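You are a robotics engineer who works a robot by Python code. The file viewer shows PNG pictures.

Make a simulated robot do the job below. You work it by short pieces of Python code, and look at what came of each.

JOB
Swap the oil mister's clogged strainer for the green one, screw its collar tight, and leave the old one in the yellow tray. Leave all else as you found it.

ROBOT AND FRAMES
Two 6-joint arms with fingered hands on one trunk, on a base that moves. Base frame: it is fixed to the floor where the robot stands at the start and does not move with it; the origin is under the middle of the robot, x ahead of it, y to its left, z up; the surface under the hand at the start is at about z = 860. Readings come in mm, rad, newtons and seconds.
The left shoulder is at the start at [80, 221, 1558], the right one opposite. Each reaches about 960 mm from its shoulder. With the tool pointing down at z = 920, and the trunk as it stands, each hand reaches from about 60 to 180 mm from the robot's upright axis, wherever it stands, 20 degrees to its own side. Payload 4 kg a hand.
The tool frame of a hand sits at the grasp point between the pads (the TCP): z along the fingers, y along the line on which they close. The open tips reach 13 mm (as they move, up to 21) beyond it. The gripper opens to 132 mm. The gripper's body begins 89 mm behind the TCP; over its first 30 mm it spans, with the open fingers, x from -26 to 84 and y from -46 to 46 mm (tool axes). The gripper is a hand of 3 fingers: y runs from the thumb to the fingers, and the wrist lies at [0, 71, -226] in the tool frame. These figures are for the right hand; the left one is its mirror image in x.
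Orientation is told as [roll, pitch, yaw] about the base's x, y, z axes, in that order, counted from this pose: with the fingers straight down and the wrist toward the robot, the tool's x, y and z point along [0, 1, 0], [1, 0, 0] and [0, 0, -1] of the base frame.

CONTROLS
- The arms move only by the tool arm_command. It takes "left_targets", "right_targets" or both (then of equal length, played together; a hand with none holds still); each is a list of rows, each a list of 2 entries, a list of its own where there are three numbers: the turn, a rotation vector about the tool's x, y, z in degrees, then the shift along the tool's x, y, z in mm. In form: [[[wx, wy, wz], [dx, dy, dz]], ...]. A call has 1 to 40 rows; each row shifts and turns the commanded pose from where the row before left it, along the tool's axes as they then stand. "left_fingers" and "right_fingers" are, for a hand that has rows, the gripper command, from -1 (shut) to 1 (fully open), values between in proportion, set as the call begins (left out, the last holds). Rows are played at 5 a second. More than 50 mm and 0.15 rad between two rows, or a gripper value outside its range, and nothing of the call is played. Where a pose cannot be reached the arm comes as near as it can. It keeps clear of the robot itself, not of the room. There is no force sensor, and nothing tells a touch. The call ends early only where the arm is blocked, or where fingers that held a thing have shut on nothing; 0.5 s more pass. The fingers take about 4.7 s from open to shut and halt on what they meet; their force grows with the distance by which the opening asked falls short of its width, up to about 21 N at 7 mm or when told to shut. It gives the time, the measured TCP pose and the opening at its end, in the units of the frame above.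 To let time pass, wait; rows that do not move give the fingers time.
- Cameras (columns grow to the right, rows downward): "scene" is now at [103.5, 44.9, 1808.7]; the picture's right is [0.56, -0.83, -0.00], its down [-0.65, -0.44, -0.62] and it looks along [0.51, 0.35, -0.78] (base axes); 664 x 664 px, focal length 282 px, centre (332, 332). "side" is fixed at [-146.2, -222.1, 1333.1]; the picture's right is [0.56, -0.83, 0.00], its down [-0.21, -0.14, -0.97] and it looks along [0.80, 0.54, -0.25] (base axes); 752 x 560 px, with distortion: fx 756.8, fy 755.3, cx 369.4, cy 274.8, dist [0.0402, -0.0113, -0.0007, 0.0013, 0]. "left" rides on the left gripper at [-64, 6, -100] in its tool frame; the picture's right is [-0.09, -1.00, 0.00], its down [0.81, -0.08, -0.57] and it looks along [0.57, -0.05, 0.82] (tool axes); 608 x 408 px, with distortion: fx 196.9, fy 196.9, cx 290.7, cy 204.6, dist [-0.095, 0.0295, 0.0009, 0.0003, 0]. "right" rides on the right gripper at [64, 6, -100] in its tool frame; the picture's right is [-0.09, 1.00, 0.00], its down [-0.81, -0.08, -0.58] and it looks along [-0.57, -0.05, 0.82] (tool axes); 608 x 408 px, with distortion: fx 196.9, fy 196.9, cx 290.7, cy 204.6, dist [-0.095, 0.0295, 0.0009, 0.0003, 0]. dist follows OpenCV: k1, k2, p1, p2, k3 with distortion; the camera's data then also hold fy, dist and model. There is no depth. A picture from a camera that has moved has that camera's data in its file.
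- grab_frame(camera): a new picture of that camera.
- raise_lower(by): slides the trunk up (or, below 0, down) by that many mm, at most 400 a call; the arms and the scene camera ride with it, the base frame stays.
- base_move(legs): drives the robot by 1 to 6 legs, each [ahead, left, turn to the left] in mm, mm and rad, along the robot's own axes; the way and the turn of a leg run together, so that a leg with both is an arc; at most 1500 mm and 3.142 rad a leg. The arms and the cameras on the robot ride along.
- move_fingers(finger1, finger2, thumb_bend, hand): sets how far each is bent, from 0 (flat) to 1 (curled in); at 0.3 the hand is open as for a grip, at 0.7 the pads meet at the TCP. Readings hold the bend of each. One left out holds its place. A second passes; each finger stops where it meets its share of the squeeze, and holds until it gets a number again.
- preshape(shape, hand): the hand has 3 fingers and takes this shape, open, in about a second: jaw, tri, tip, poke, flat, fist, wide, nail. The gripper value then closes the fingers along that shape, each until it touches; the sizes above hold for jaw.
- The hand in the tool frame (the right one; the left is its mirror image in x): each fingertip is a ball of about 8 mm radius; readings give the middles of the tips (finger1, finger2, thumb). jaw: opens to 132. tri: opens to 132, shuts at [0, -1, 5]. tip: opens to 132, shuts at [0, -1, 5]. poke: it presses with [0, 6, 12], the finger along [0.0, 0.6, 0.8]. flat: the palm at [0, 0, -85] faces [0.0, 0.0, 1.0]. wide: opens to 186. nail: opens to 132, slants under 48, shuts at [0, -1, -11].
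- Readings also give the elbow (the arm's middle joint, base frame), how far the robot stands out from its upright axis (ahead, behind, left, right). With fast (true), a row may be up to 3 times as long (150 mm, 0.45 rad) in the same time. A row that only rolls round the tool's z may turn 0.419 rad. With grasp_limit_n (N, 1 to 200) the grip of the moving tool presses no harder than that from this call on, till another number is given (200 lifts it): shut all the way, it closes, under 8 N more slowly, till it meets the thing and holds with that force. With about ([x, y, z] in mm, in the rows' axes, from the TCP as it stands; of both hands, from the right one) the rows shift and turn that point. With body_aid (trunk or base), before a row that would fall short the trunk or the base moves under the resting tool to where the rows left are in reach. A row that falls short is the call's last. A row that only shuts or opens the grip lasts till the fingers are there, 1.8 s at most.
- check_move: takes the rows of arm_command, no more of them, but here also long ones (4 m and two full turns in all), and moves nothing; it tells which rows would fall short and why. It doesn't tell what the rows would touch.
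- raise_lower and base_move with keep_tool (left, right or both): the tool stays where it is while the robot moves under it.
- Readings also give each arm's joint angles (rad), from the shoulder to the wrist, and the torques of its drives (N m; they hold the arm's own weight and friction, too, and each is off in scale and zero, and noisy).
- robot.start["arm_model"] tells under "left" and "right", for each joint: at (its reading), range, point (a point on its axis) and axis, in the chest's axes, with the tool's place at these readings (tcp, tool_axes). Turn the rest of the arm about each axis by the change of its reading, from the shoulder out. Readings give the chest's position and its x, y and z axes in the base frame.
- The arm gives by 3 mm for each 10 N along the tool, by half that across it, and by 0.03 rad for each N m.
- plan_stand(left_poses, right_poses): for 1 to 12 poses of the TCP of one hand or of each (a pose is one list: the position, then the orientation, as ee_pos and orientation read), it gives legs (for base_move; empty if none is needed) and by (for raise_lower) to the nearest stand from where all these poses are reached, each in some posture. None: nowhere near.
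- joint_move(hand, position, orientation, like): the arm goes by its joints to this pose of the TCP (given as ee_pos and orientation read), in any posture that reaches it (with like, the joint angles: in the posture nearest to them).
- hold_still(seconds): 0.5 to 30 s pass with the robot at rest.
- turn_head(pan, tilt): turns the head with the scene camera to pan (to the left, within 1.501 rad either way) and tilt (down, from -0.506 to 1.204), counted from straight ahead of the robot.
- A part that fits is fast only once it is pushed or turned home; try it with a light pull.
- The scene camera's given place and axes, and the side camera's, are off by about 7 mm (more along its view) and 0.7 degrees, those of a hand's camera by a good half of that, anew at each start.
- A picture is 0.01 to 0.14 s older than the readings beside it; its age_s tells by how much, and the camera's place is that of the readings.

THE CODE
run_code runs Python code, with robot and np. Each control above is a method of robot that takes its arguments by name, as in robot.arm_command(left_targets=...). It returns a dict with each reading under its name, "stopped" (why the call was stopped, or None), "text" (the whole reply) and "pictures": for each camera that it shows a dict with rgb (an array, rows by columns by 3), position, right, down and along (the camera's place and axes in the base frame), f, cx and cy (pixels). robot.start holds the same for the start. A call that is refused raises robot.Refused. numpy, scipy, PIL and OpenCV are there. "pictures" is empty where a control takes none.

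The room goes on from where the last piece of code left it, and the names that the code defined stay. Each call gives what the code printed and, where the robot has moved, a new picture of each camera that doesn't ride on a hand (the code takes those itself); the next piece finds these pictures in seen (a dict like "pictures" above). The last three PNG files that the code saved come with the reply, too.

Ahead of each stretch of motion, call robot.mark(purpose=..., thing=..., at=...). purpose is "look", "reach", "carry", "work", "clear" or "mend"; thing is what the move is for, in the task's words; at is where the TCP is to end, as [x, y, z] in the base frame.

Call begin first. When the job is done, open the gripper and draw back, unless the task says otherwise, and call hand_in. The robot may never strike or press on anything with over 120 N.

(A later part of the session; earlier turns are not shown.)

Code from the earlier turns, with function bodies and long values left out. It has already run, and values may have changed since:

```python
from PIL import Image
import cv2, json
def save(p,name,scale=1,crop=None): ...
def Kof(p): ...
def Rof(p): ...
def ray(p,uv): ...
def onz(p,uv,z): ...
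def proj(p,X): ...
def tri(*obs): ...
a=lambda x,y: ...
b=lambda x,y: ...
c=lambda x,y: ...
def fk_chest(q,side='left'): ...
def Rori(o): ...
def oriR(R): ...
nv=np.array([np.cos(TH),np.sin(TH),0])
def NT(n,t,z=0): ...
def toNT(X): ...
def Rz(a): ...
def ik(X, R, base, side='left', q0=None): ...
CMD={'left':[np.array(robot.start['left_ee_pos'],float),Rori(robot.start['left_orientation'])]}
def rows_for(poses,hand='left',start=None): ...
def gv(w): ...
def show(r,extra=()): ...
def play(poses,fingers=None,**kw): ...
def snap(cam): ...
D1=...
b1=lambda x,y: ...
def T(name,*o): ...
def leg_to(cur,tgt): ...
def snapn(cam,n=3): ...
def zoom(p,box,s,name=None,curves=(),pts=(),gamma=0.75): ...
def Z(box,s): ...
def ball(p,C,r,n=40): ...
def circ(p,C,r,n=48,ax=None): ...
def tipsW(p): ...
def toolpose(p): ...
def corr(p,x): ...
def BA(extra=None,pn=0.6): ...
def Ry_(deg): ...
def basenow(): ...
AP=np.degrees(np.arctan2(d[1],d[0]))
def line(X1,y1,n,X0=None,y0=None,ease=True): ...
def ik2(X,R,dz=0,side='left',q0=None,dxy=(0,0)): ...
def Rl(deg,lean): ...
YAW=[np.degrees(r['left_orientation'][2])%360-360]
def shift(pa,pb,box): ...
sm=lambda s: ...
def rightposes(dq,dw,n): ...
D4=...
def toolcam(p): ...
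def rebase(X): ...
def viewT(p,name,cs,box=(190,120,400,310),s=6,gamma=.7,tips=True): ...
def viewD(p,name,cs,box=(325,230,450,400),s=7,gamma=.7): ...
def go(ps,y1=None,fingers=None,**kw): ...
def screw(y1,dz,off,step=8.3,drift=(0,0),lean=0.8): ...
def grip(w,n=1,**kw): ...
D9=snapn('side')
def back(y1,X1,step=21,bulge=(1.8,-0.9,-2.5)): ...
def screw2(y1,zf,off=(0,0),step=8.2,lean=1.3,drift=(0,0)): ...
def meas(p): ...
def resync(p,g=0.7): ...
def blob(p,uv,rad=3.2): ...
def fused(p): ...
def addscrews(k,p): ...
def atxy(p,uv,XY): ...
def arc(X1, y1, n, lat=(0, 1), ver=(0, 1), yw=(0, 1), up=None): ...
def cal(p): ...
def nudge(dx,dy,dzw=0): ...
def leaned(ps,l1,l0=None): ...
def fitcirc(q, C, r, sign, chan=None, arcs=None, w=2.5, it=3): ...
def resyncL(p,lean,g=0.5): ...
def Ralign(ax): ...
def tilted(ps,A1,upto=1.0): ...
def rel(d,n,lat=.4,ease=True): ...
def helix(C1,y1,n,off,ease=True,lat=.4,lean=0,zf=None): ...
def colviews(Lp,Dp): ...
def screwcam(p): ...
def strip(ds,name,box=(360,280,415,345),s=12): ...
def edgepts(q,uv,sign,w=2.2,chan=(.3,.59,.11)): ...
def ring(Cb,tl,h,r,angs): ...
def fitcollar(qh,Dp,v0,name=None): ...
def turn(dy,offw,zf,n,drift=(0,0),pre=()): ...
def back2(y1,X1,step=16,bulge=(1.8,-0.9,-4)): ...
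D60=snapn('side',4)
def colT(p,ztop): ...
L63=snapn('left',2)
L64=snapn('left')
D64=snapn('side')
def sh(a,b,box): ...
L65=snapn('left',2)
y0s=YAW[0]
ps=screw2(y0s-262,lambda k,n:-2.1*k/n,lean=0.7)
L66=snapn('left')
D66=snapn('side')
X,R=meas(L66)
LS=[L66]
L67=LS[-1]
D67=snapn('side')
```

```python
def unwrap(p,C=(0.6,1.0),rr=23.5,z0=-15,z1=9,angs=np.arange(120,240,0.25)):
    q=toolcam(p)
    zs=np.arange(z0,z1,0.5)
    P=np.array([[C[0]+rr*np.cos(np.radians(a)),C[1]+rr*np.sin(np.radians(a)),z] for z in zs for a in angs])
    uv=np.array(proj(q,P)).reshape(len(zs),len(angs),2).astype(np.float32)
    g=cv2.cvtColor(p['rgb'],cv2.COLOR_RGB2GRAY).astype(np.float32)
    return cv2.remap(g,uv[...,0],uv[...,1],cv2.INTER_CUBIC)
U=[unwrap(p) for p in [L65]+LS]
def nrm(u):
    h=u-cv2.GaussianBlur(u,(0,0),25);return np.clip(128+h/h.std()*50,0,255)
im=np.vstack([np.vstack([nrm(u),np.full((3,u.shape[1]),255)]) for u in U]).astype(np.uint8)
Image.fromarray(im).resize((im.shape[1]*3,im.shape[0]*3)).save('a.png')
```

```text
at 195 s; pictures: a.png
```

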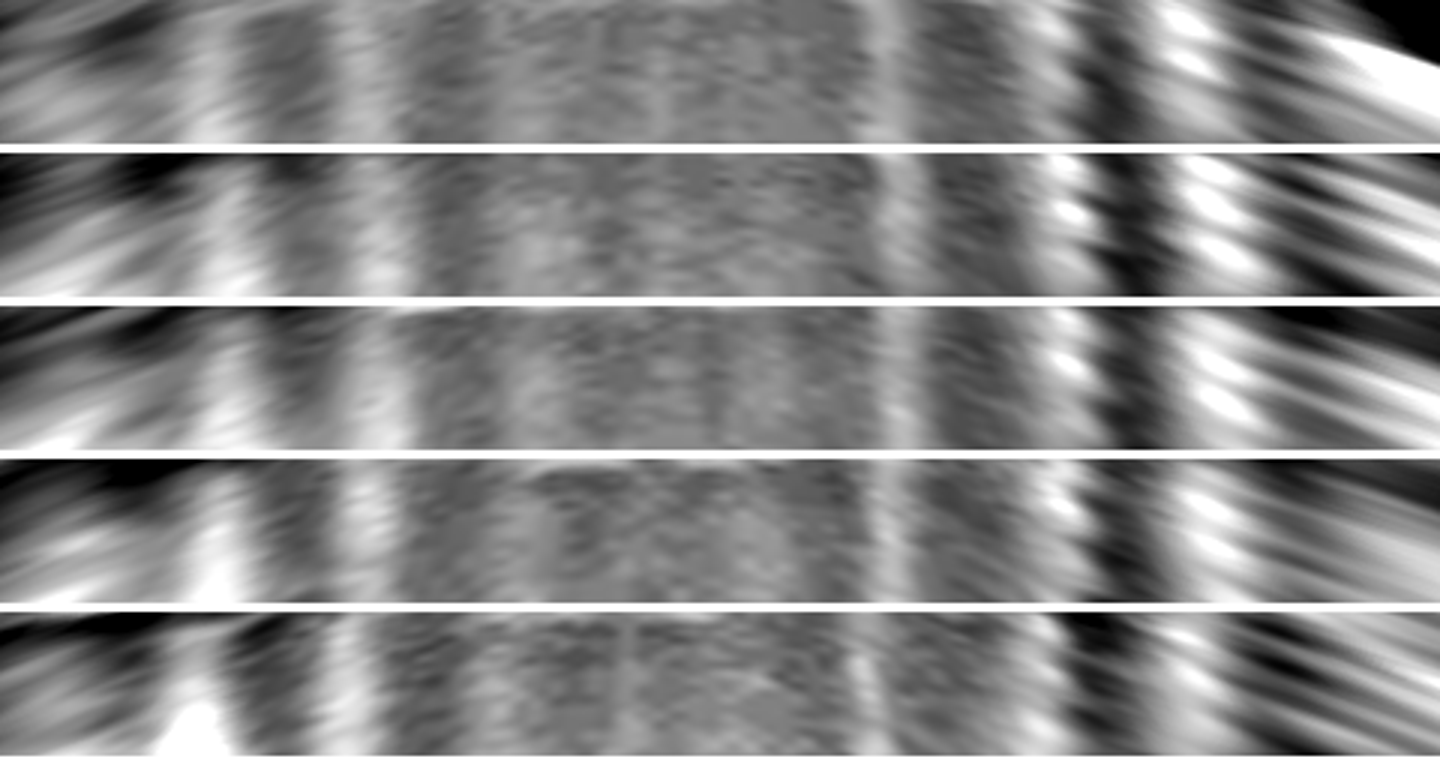

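```python
for d in (7,8):
    y1=YAW[0]-d
    r=go(screw2(y1,lambda k,n:-0.05*k/n,step=4,lean=0),y1)
    p=snapn('left',5);LS.append(p)
    print('yaw',YAW[0]-AP,'lag',np.degrees(r['left_orientation'][2])-((YAW[0]+180)%360-180))
    if abs(r['left_joint torques'][6])>0.8 or r['stopped']: break
U=[unwrap(p) for p in LS[2:]]
im=np.vstack([np.vstack([nrm(u),np.full((3,u.shape[1]),255)]) for u in U]).astype(np.uint8)
Image.fromarray(im).resize((im.shape[1]*3,im.shape[0]*3)).save('b.png')
L68=LS[-1];D68=snapn('side')
viewT(L68,'a.png',[])
strip((D68,D67,D1),'c.png')
```

```text
t 196.3 stopped None
  left_ee_pos [732.5, 345.9, 1001.4]
  left_orientation [-0.002, 0.0, 3.107]
  left_width 40.0
  left_bend [0.59, 0.59, 0.58]
  left_fingertips [[-11.9, 27.1, 4.7], [11.9, 27.0, 5.5], [-0.5, -29.0, 4.2]]
  left_joint angles [0.234, 0.272, 0.0, 1.389, -0.361, -1.056, -2.56]
  left_joint torques [1.23, 16.44, -1.12, 9.37, -0.28, 0.9, -0.5]
  chest position [37.4, 489.1, 1586.6]
  cmd [ 732.1  345.2 1001.4] [0.    0.    3.087]
yaw -156.04654383571525 lag 1.1592087970948626
t 197.3 stopped None
  left_ee_pos [732.8, 343.8, 1000.9]
  left_orientation [0.0, 0.0, 2.972]
  left_width 40.0
  left_bend [0.59, 0.59, 0.58]
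  left_fingertips [[-11.9, 27.1, 4.7], [12.0, 26.1, 4.1], [-0.5, -29.0, 4.2]]
  left_joint angles [0.251, 0.262, 0.0, 1.403, -0.26, -1.011, -2.73]
  left_joint torques [3.14, 15.37, -1.1, 8.44, -0.71, 0.66, -0.86]
  chest position [36.8, 489.1, 1586.5]
  cmd [ 732.1  345.2 1001.4] [0.    0.    2.947]
yaw -164.04654383571525 lag 1.4242785628287322
at 197 s; pictures: scene, side, b.png, a.png, c.png
```

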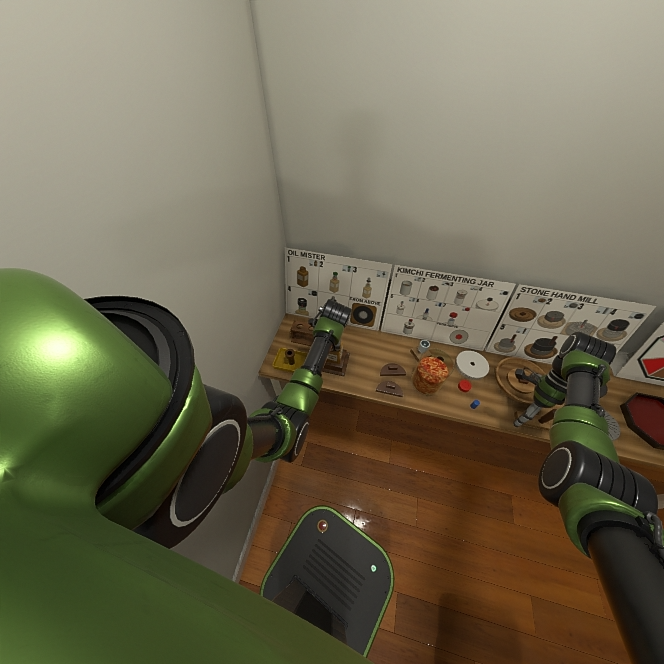

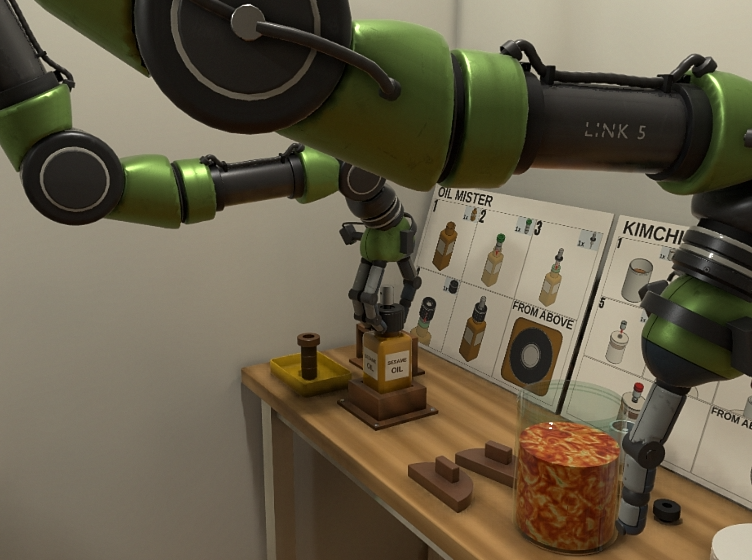

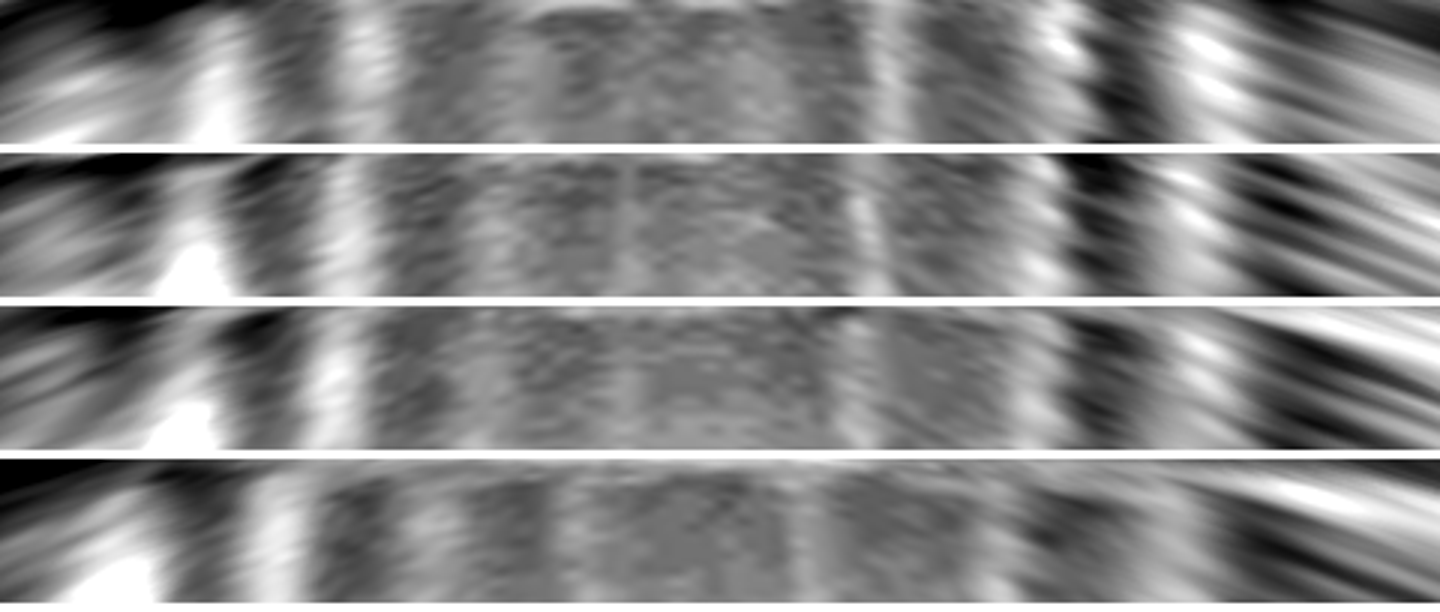

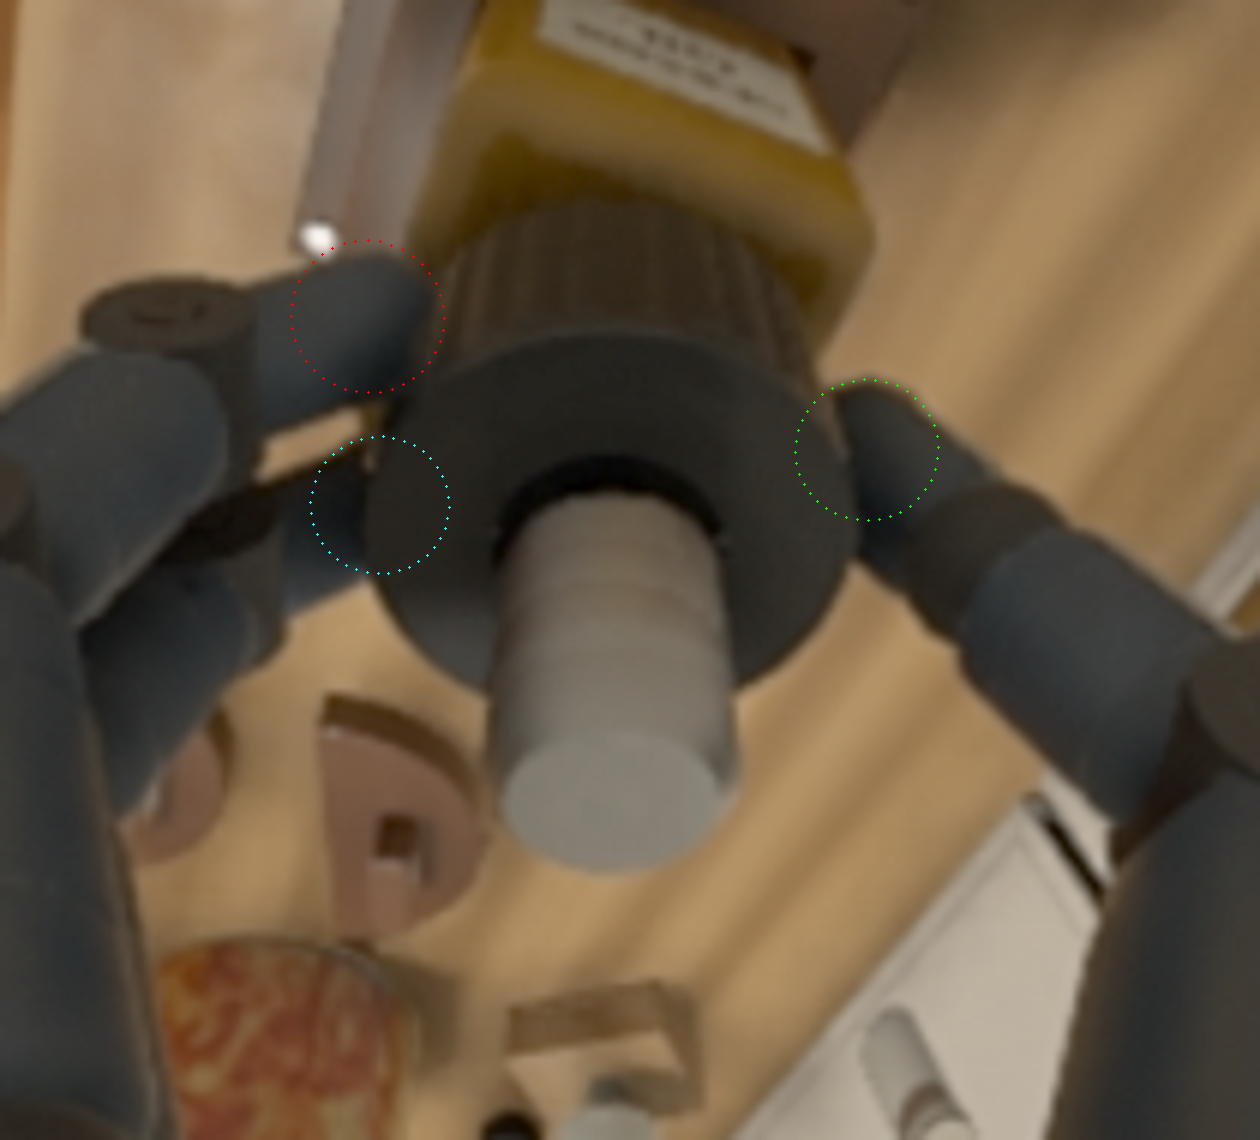

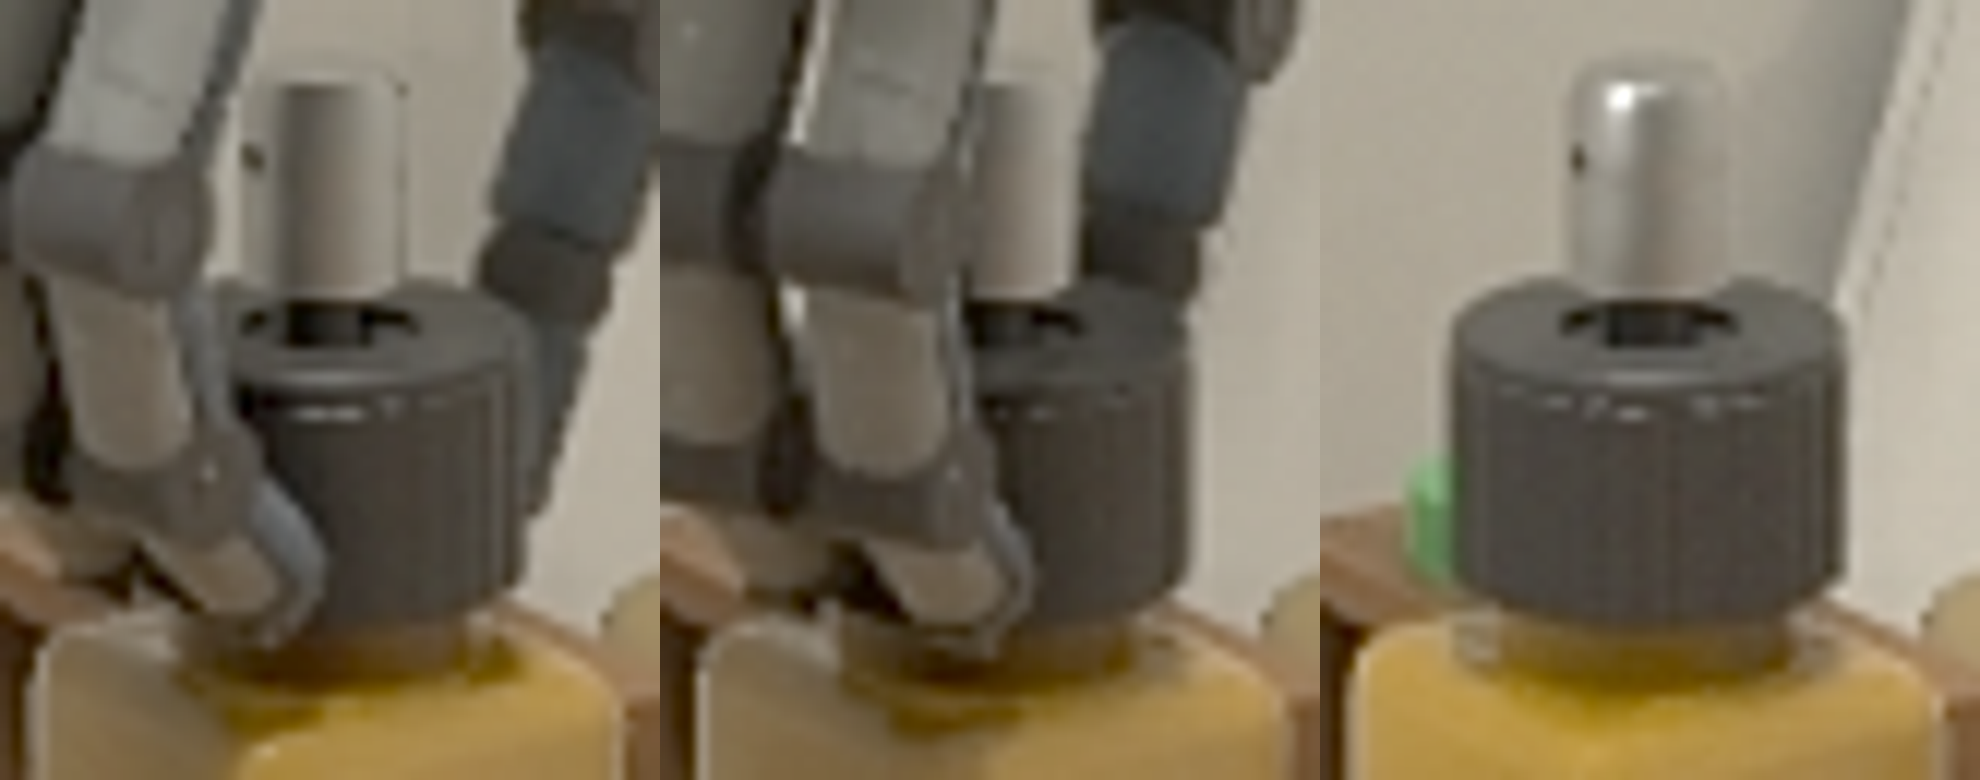

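```python
print(r["left joints allow a turn about the tool's z of"])
y1=YAW[0]-5
r=go(screw2(y1,lambda k,n:0,step=2.6,lean=0),y1)
p=snapn('left',5);LS.append(p)
print('yaw',YAW[0]-AP,'lag',np.degrees(r['left_orientation'][2])-((YAW[0]+180)%360-180))
U=[unwrap(p) for p in LS[3:]]
im=np.vstack([np.vstack([nrm(u),np.full((3,u.shape[1]),255)]) for u in U]).astype(np.uint8)
Image.fromarray(im).resize((im.shape[1]*3,im.shape[0]*3)).save('b.png')
L69=LS[-1];D69=snapn('side')
viewT(L69,'a.png',[])
strip((D69,D68,D1),'c.png')
```

```text
[0.175, -5.76]
t 198.1 stopped None
  left_ee_pos [732.8, 343.4, 1001.0]
  left_orientation [0.0, 0.0, 2.89]
  left_width 40.0
  left_bend [0.59, 0.59, 0.58]
  left_fingertips [[-11.9, 27.1, 4.7], [12.0, 26.1, 4.1], [-0.5, -28.6, 3.7]]
  left_joint angles [0.264, 0.257, 0.0, 1.412, -0.19, -0.991, -2.841]
  left_joint torques [3.41, 15.76, -0.91, 9.27, -1.13, 0.65, -1.09]
  chest position [37.1, 488.7, 1586.5]
  cmd [ 732.1  345.2 1001.4] [0.   0.   2.86]
yaw -169.04654383571525 lag 1.7260246427559878
at 198 s; pictures: scene, side, b.png, a.png, c.png
```

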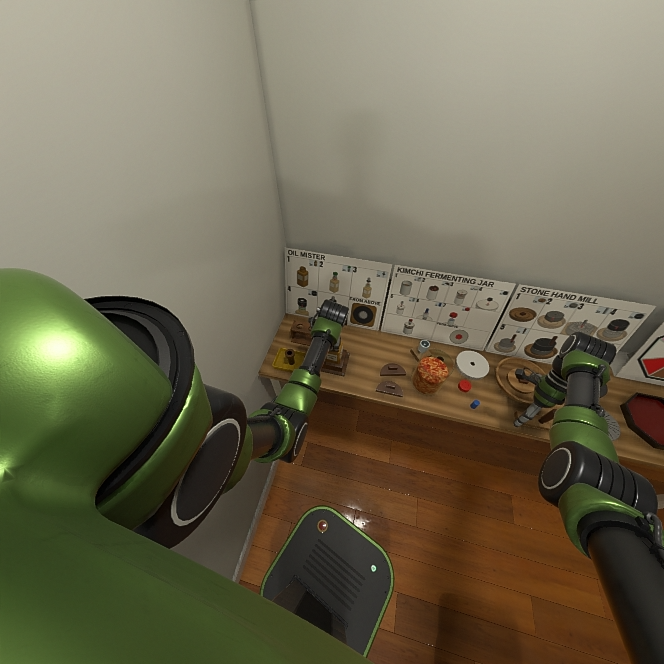

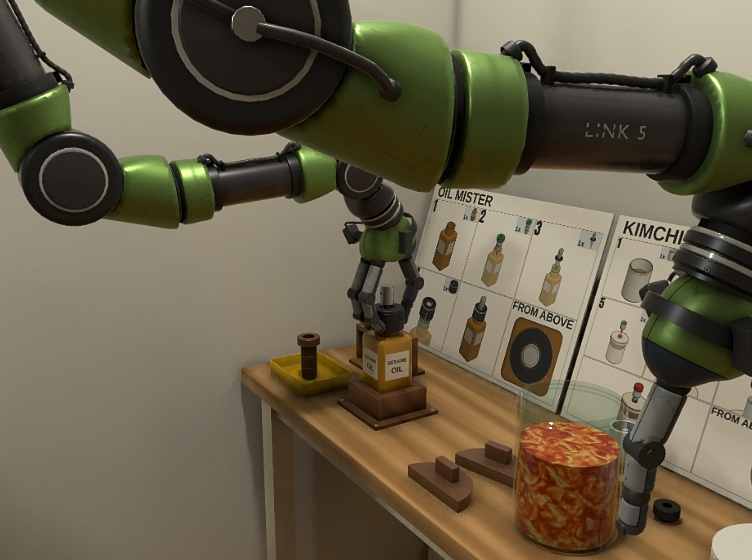

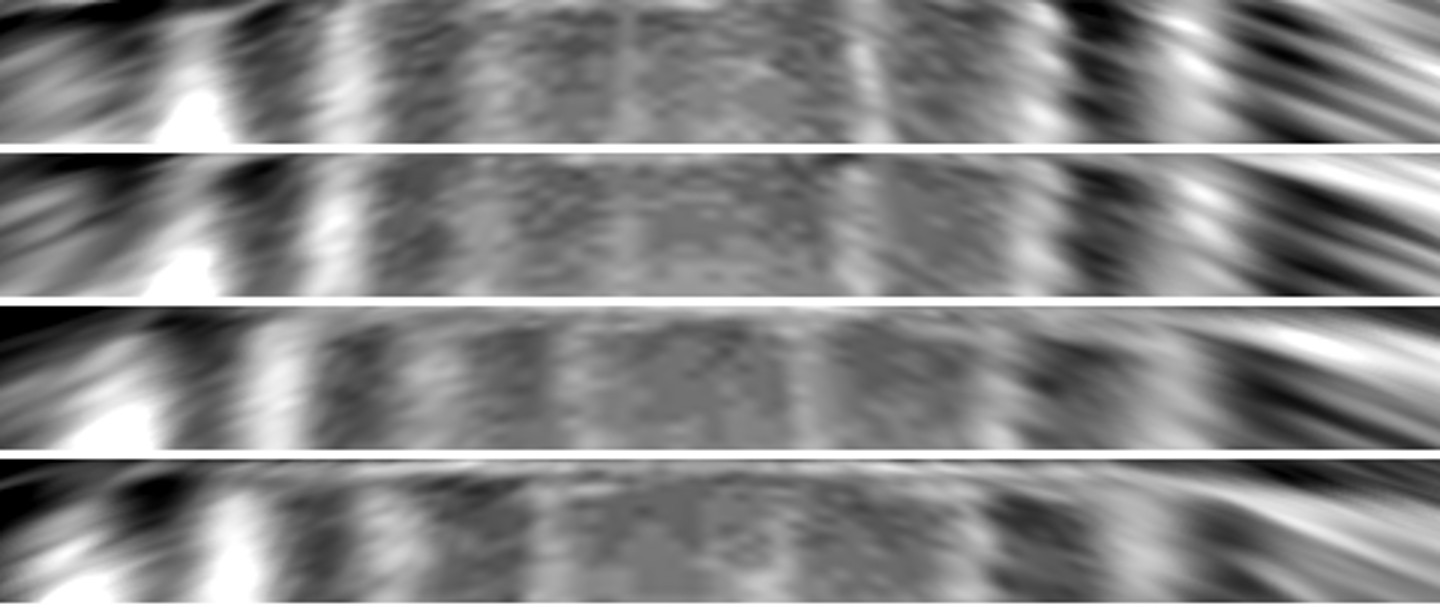

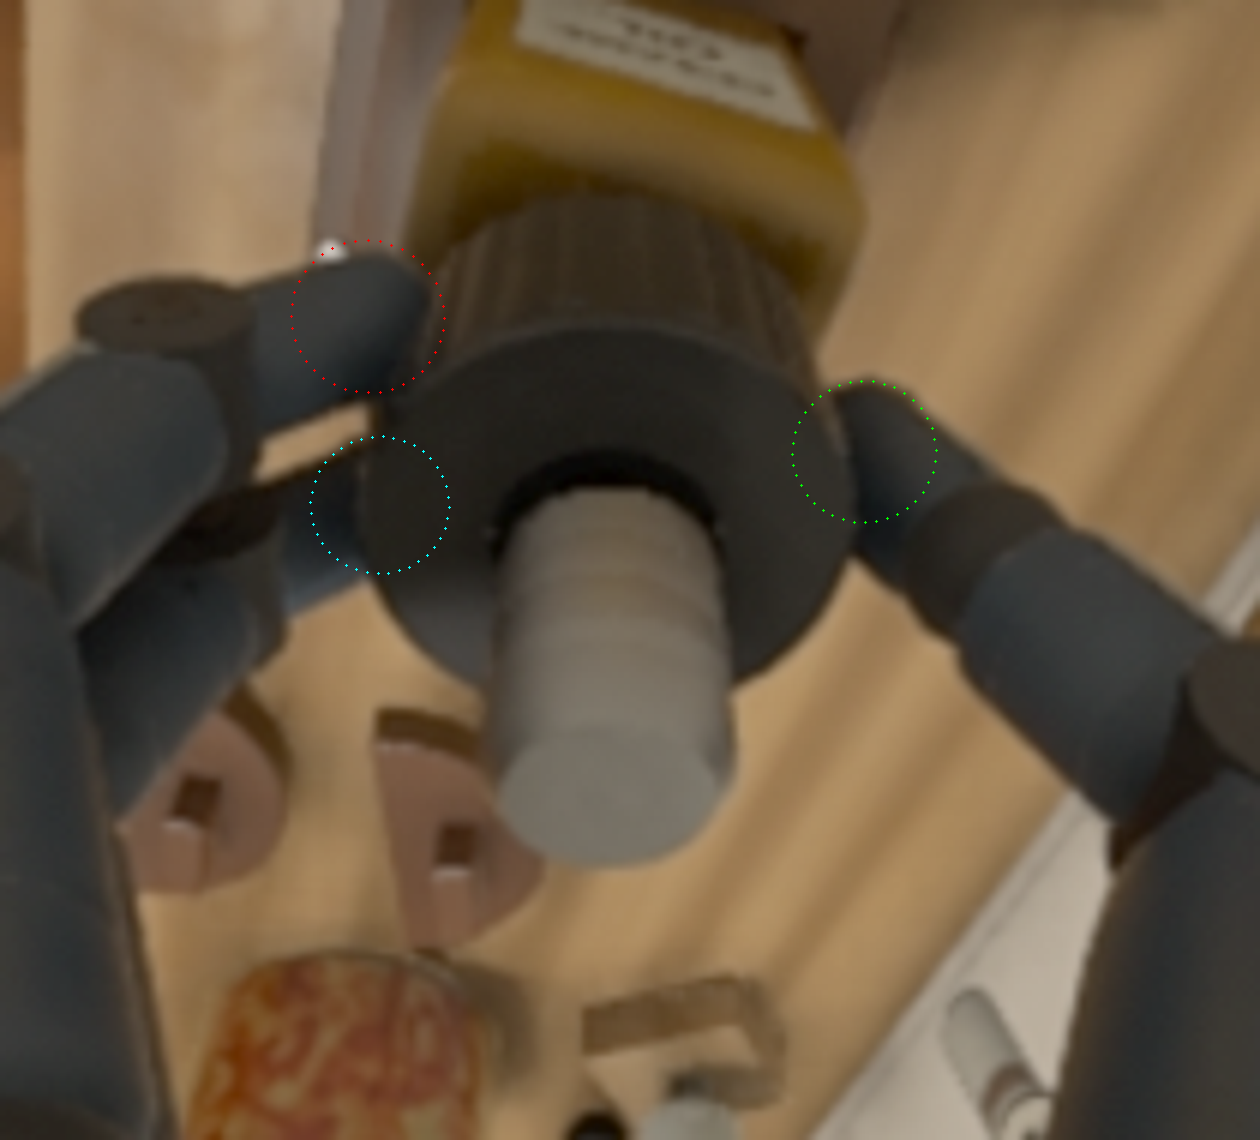

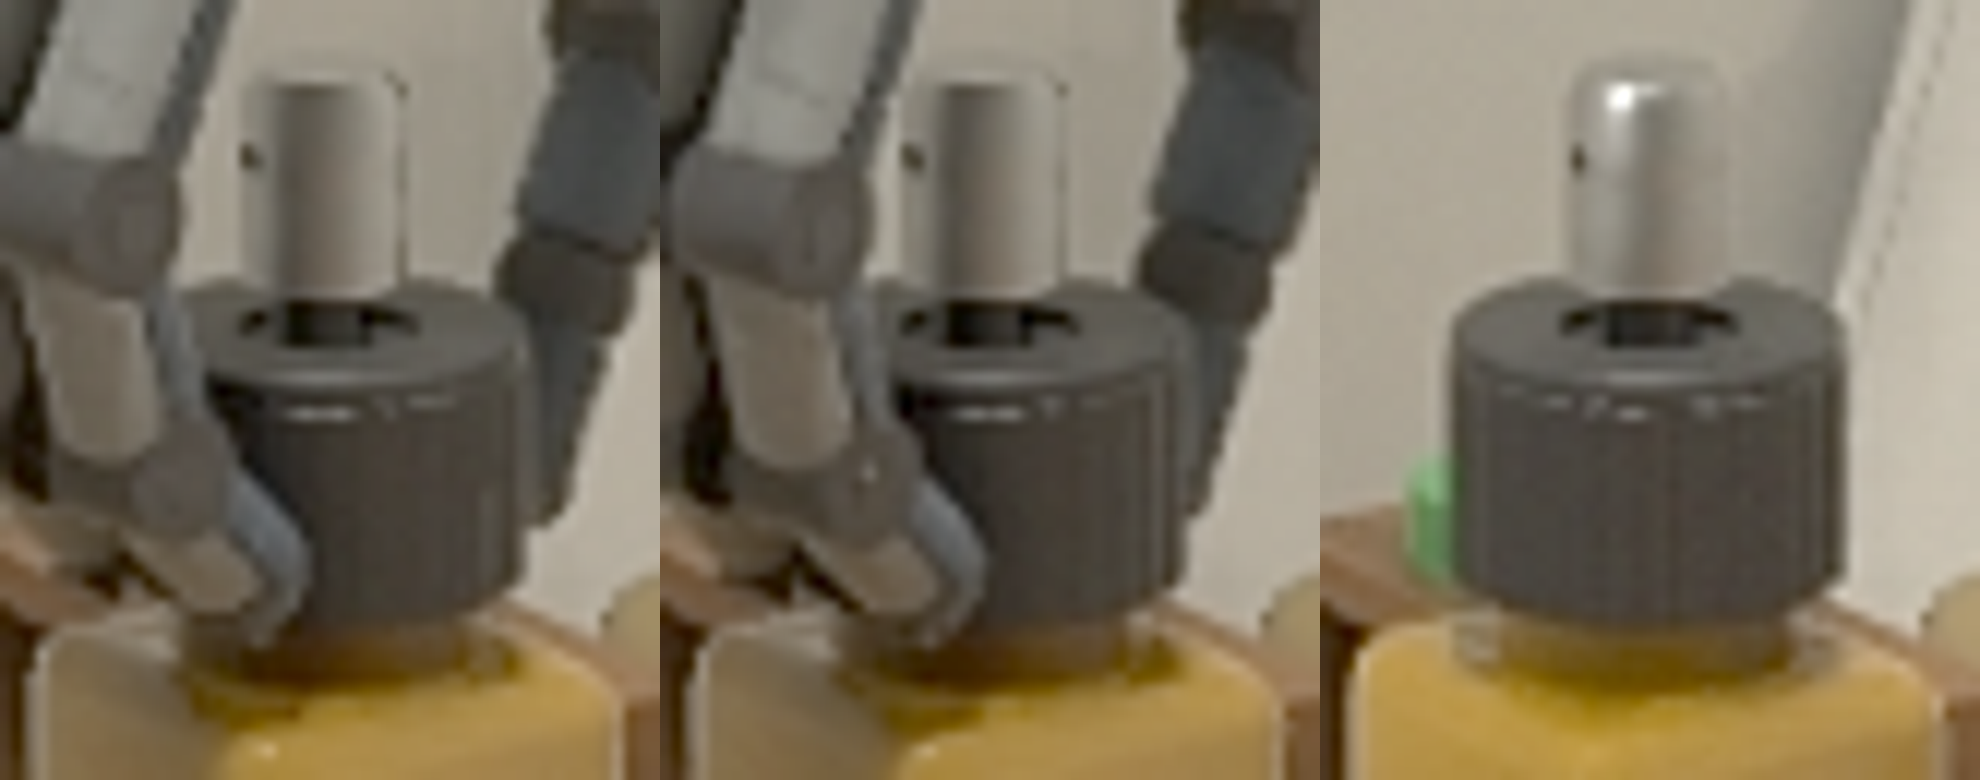

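```python
print(r['left_elbow'],toNT(r['left_elbow']),toNT(r['chest position']),toNT(CMD['left'][0]))
X0=CMD['left'][0].copy()
X1=X0-110*np.array([nv[0],nv[1],0]);X1[2]=1135
def outpath(X0,X1,y0,y1,n=14):
    out=[]
    for k in range(1,n+1):
        s=k/n;z=X0[2]+(X1[2]-X0[2])*sm(s/0.8);l=sm((s-0.45)/0.55)
        P=X0+(X1-X0)*l;P[2]=z;out.append((P,Ry_(y0+(y1-y0)*sm((s-0.3)/0.7))))
    return out
ps=outpath(X0,X1,YAW[0],YAW[0]+10)
for P,_ in ps: print(P.round(1))
print(robot.check_move(left_targets=rows_for(ps))['text'])
```

```text
[359.7, 530.7, 1235.2] [ 116.456  630.448 1235.2  ] [-162.163  462.501 1586.5  ] [ 531.975  609.985 1001.351]
[ 732.1  345.2 1004.4]
[ 732.1  345.2 1012.6]
[ 732.1  345.2 1025. ]
[ 732.1  345.2 1040.3]
[ 732.1  345.2 1057.5]
[ 732.1  345.2 1075.3]
[ 729.7  346.2 1092.7]
[ 719.5  350.7 1108.5]
[ 703.6  357.7 1121.6]
[ 684.6  366.  1130.7]
[ 665.3  374.5 1134.9]
[ 648.2  381.9 1135. ]
[ 636.   387.3 1135. ]
[ 631.3  389.3 1135. ]
every row is in reach
left fingertips at the last pose, as now bent (base frame): [[606.0, 404.0, 1131.0], [605.0, 380.0, 1131.0], [660.0, 386.0, 1131.0]]
at 198 s; pictures: scene, side
```

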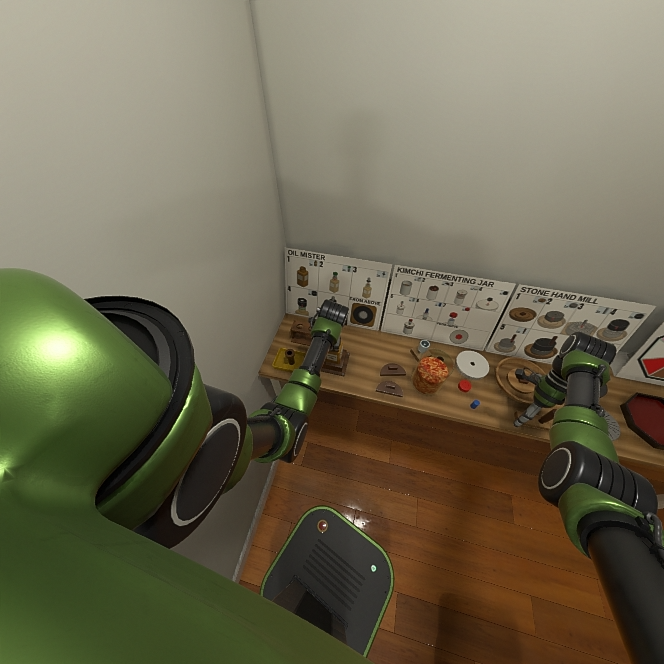

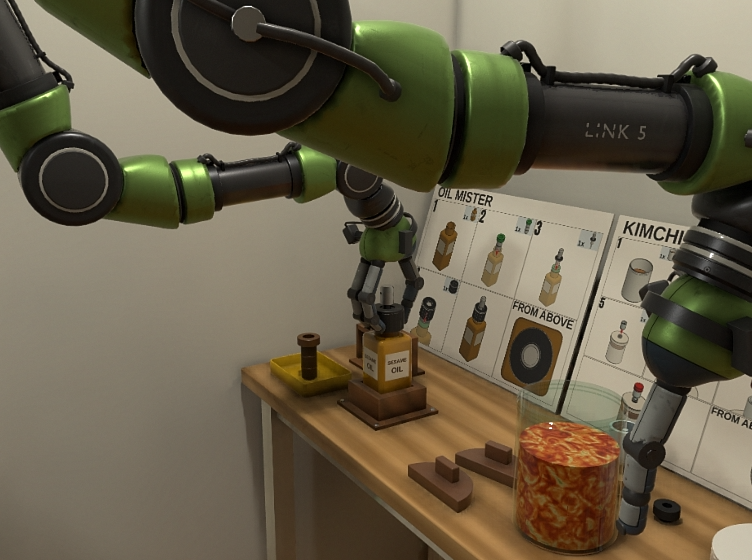

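```python
robot.mark(purpose='clear',thing="oil mister's collar",at=[float(v) for v in X1.round()])
r=grip(62)
assert r['left_width']>56
r=go(ps,YAW[0]+10,fingers=gv(100))
L70=snapn('left');D70=snapn('side',5);S70=snapn('scene',5)
save(L70,'a.png',2)
strip((D70,D1),'c.png',box=(330,275,445,435),s=7)
zoom(S70,(255,295,400,400),8,'b.png',gamma=.7)
for nm,D in (('D1',D1),('D4',D4)):
    print(nm,'collar low',sh(D,D70,(378,322,398,334)),'collar top',sh(D,D70,(376,300,400,318)),'bottle',sh(D,D70,(366,350,410,385)))
```

```text
t 199.3 stopped None
  left_ee_pos [731.9, 345.3, 1001.7]
  left_orientation [-0.003, -0.002, 2.862]
  left_width 61.2
  left_bend [0.52, 0.51, 0.52]
  left_fingertips [[-12.4, 38.6, 4.4], [12.0, 38.8, 5.0], [0.3, -40.7, 3.9]]
  left_joint angles [0.269, 0.255, 0.0, 1.412, -0.168, -0.986, -2.878]
  left_joint torques [1.57, 15.6, -1.02, 8.64, -0.22, 0.48, -0.12]
  chest position [37.3, 489.5, 1586.5]
t 202.6 stopped None
  left_ee_pos [632.1, 389.0, 1134.4]
  left_orientation [-0.002, -0.003, 3.033]
  left_width 99.7
  left_bend [0.4, 0.4, 0.4]
  left_fingertips [[-11.3, 57.1, 4.9], [12.2, 58.5, 4.8], [-0.2, -58.5, 3.5]]
  left_joint angles [0.213, 0.061, 0.0, 2.065, -0.283, -1.484, -2.763]
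  left_joint torques [2.06, 11.11, -1.28, 7.92, -0.28, 0.36, -0.02]
  chest position [36.4, 488.4, 1586.4]
  cmd [ 631.3  389.3 1135. ] [0.    0.    3.034]
D1 collar low (array([-2.5 ,  4.86]), 0.923) collar top (array([-0.47, -0.01]), 0.989) bottle (array([-0.66,  0.06]), 0.825)
D4 collar low (array([ 0.4 , -0.23]), 0.903) collar top (array([0.11, 0.02]), 0.976) bottle (array([-0.54,  0.09]), 0.949)
at 203 s; pictures: scene, side, a.png, c.png, b.png
```

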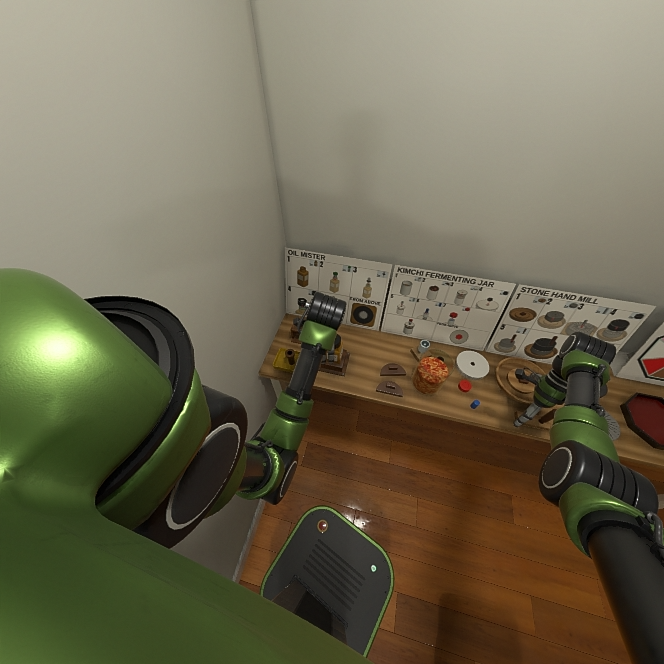

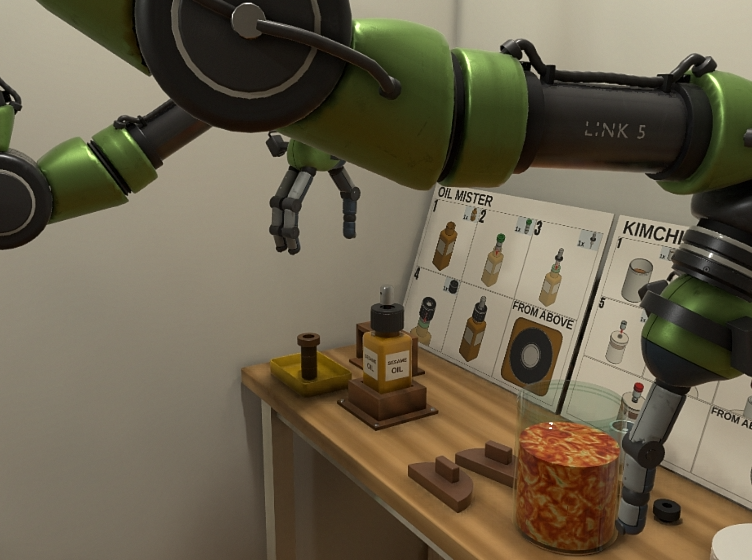

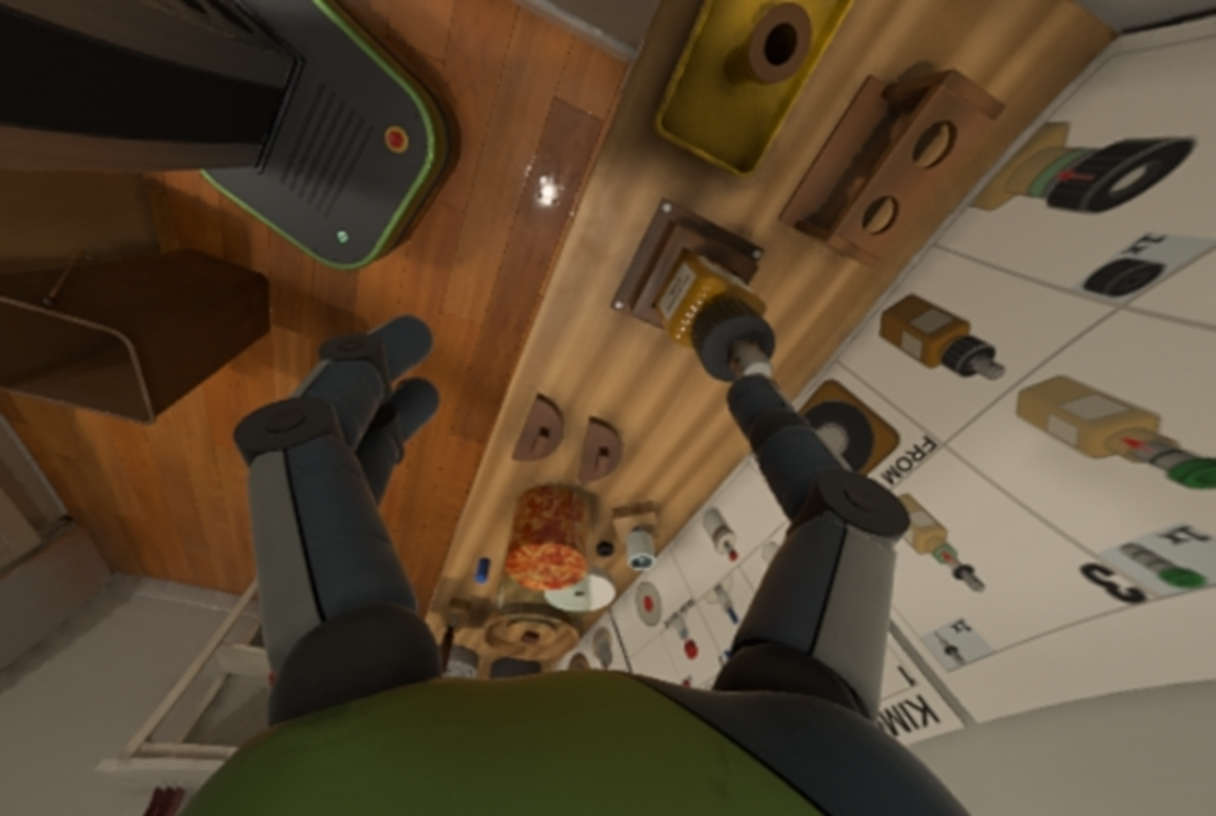

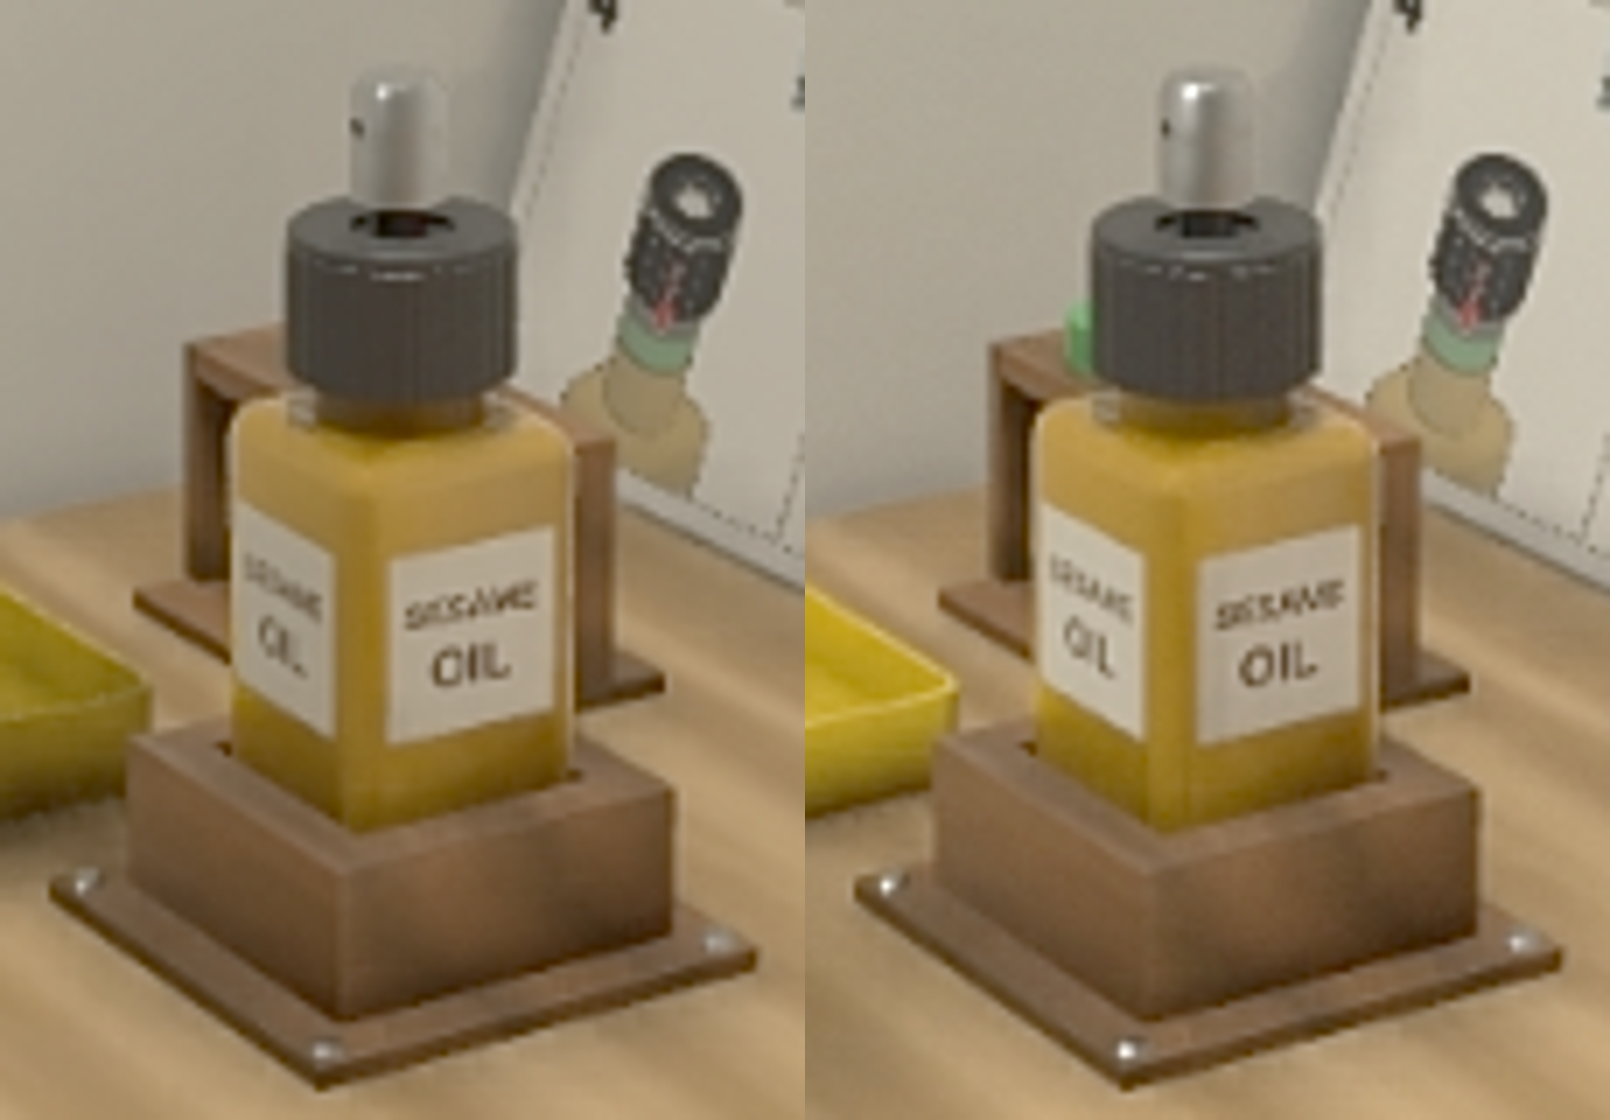

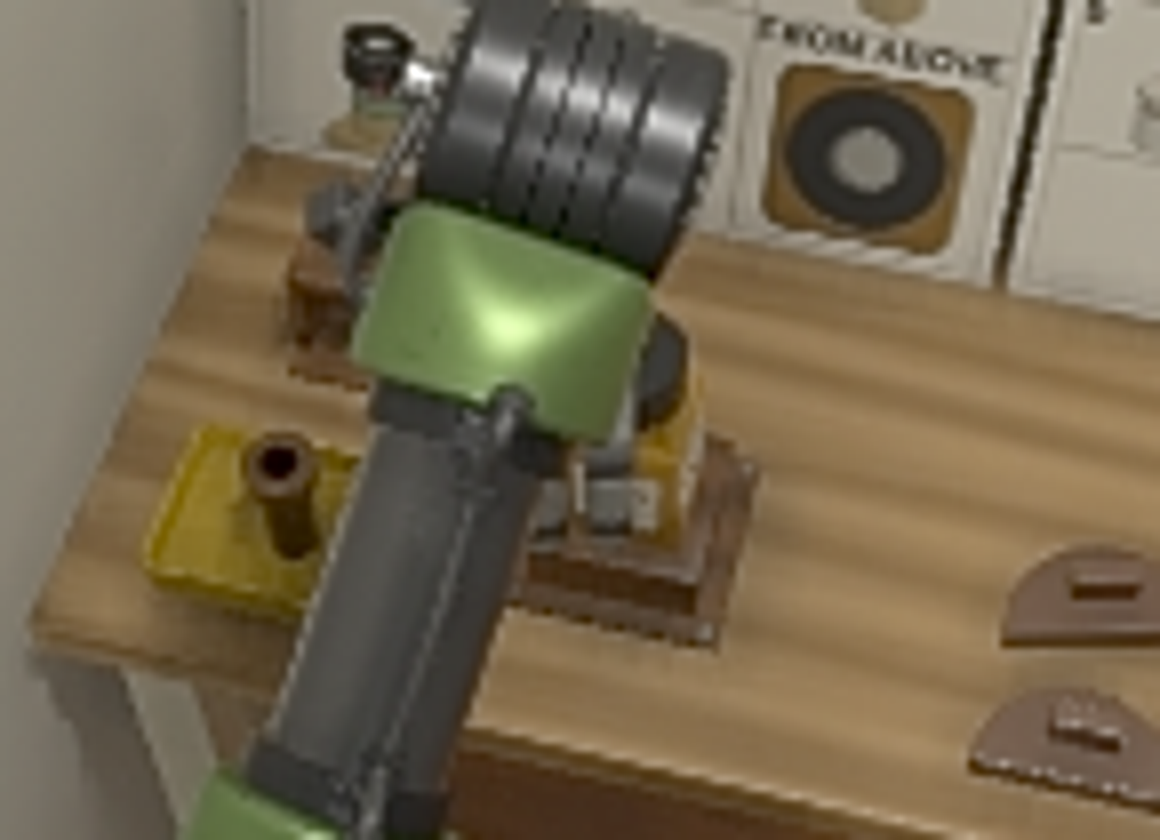

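Request:
hand_in()

```text
Handed in.
```

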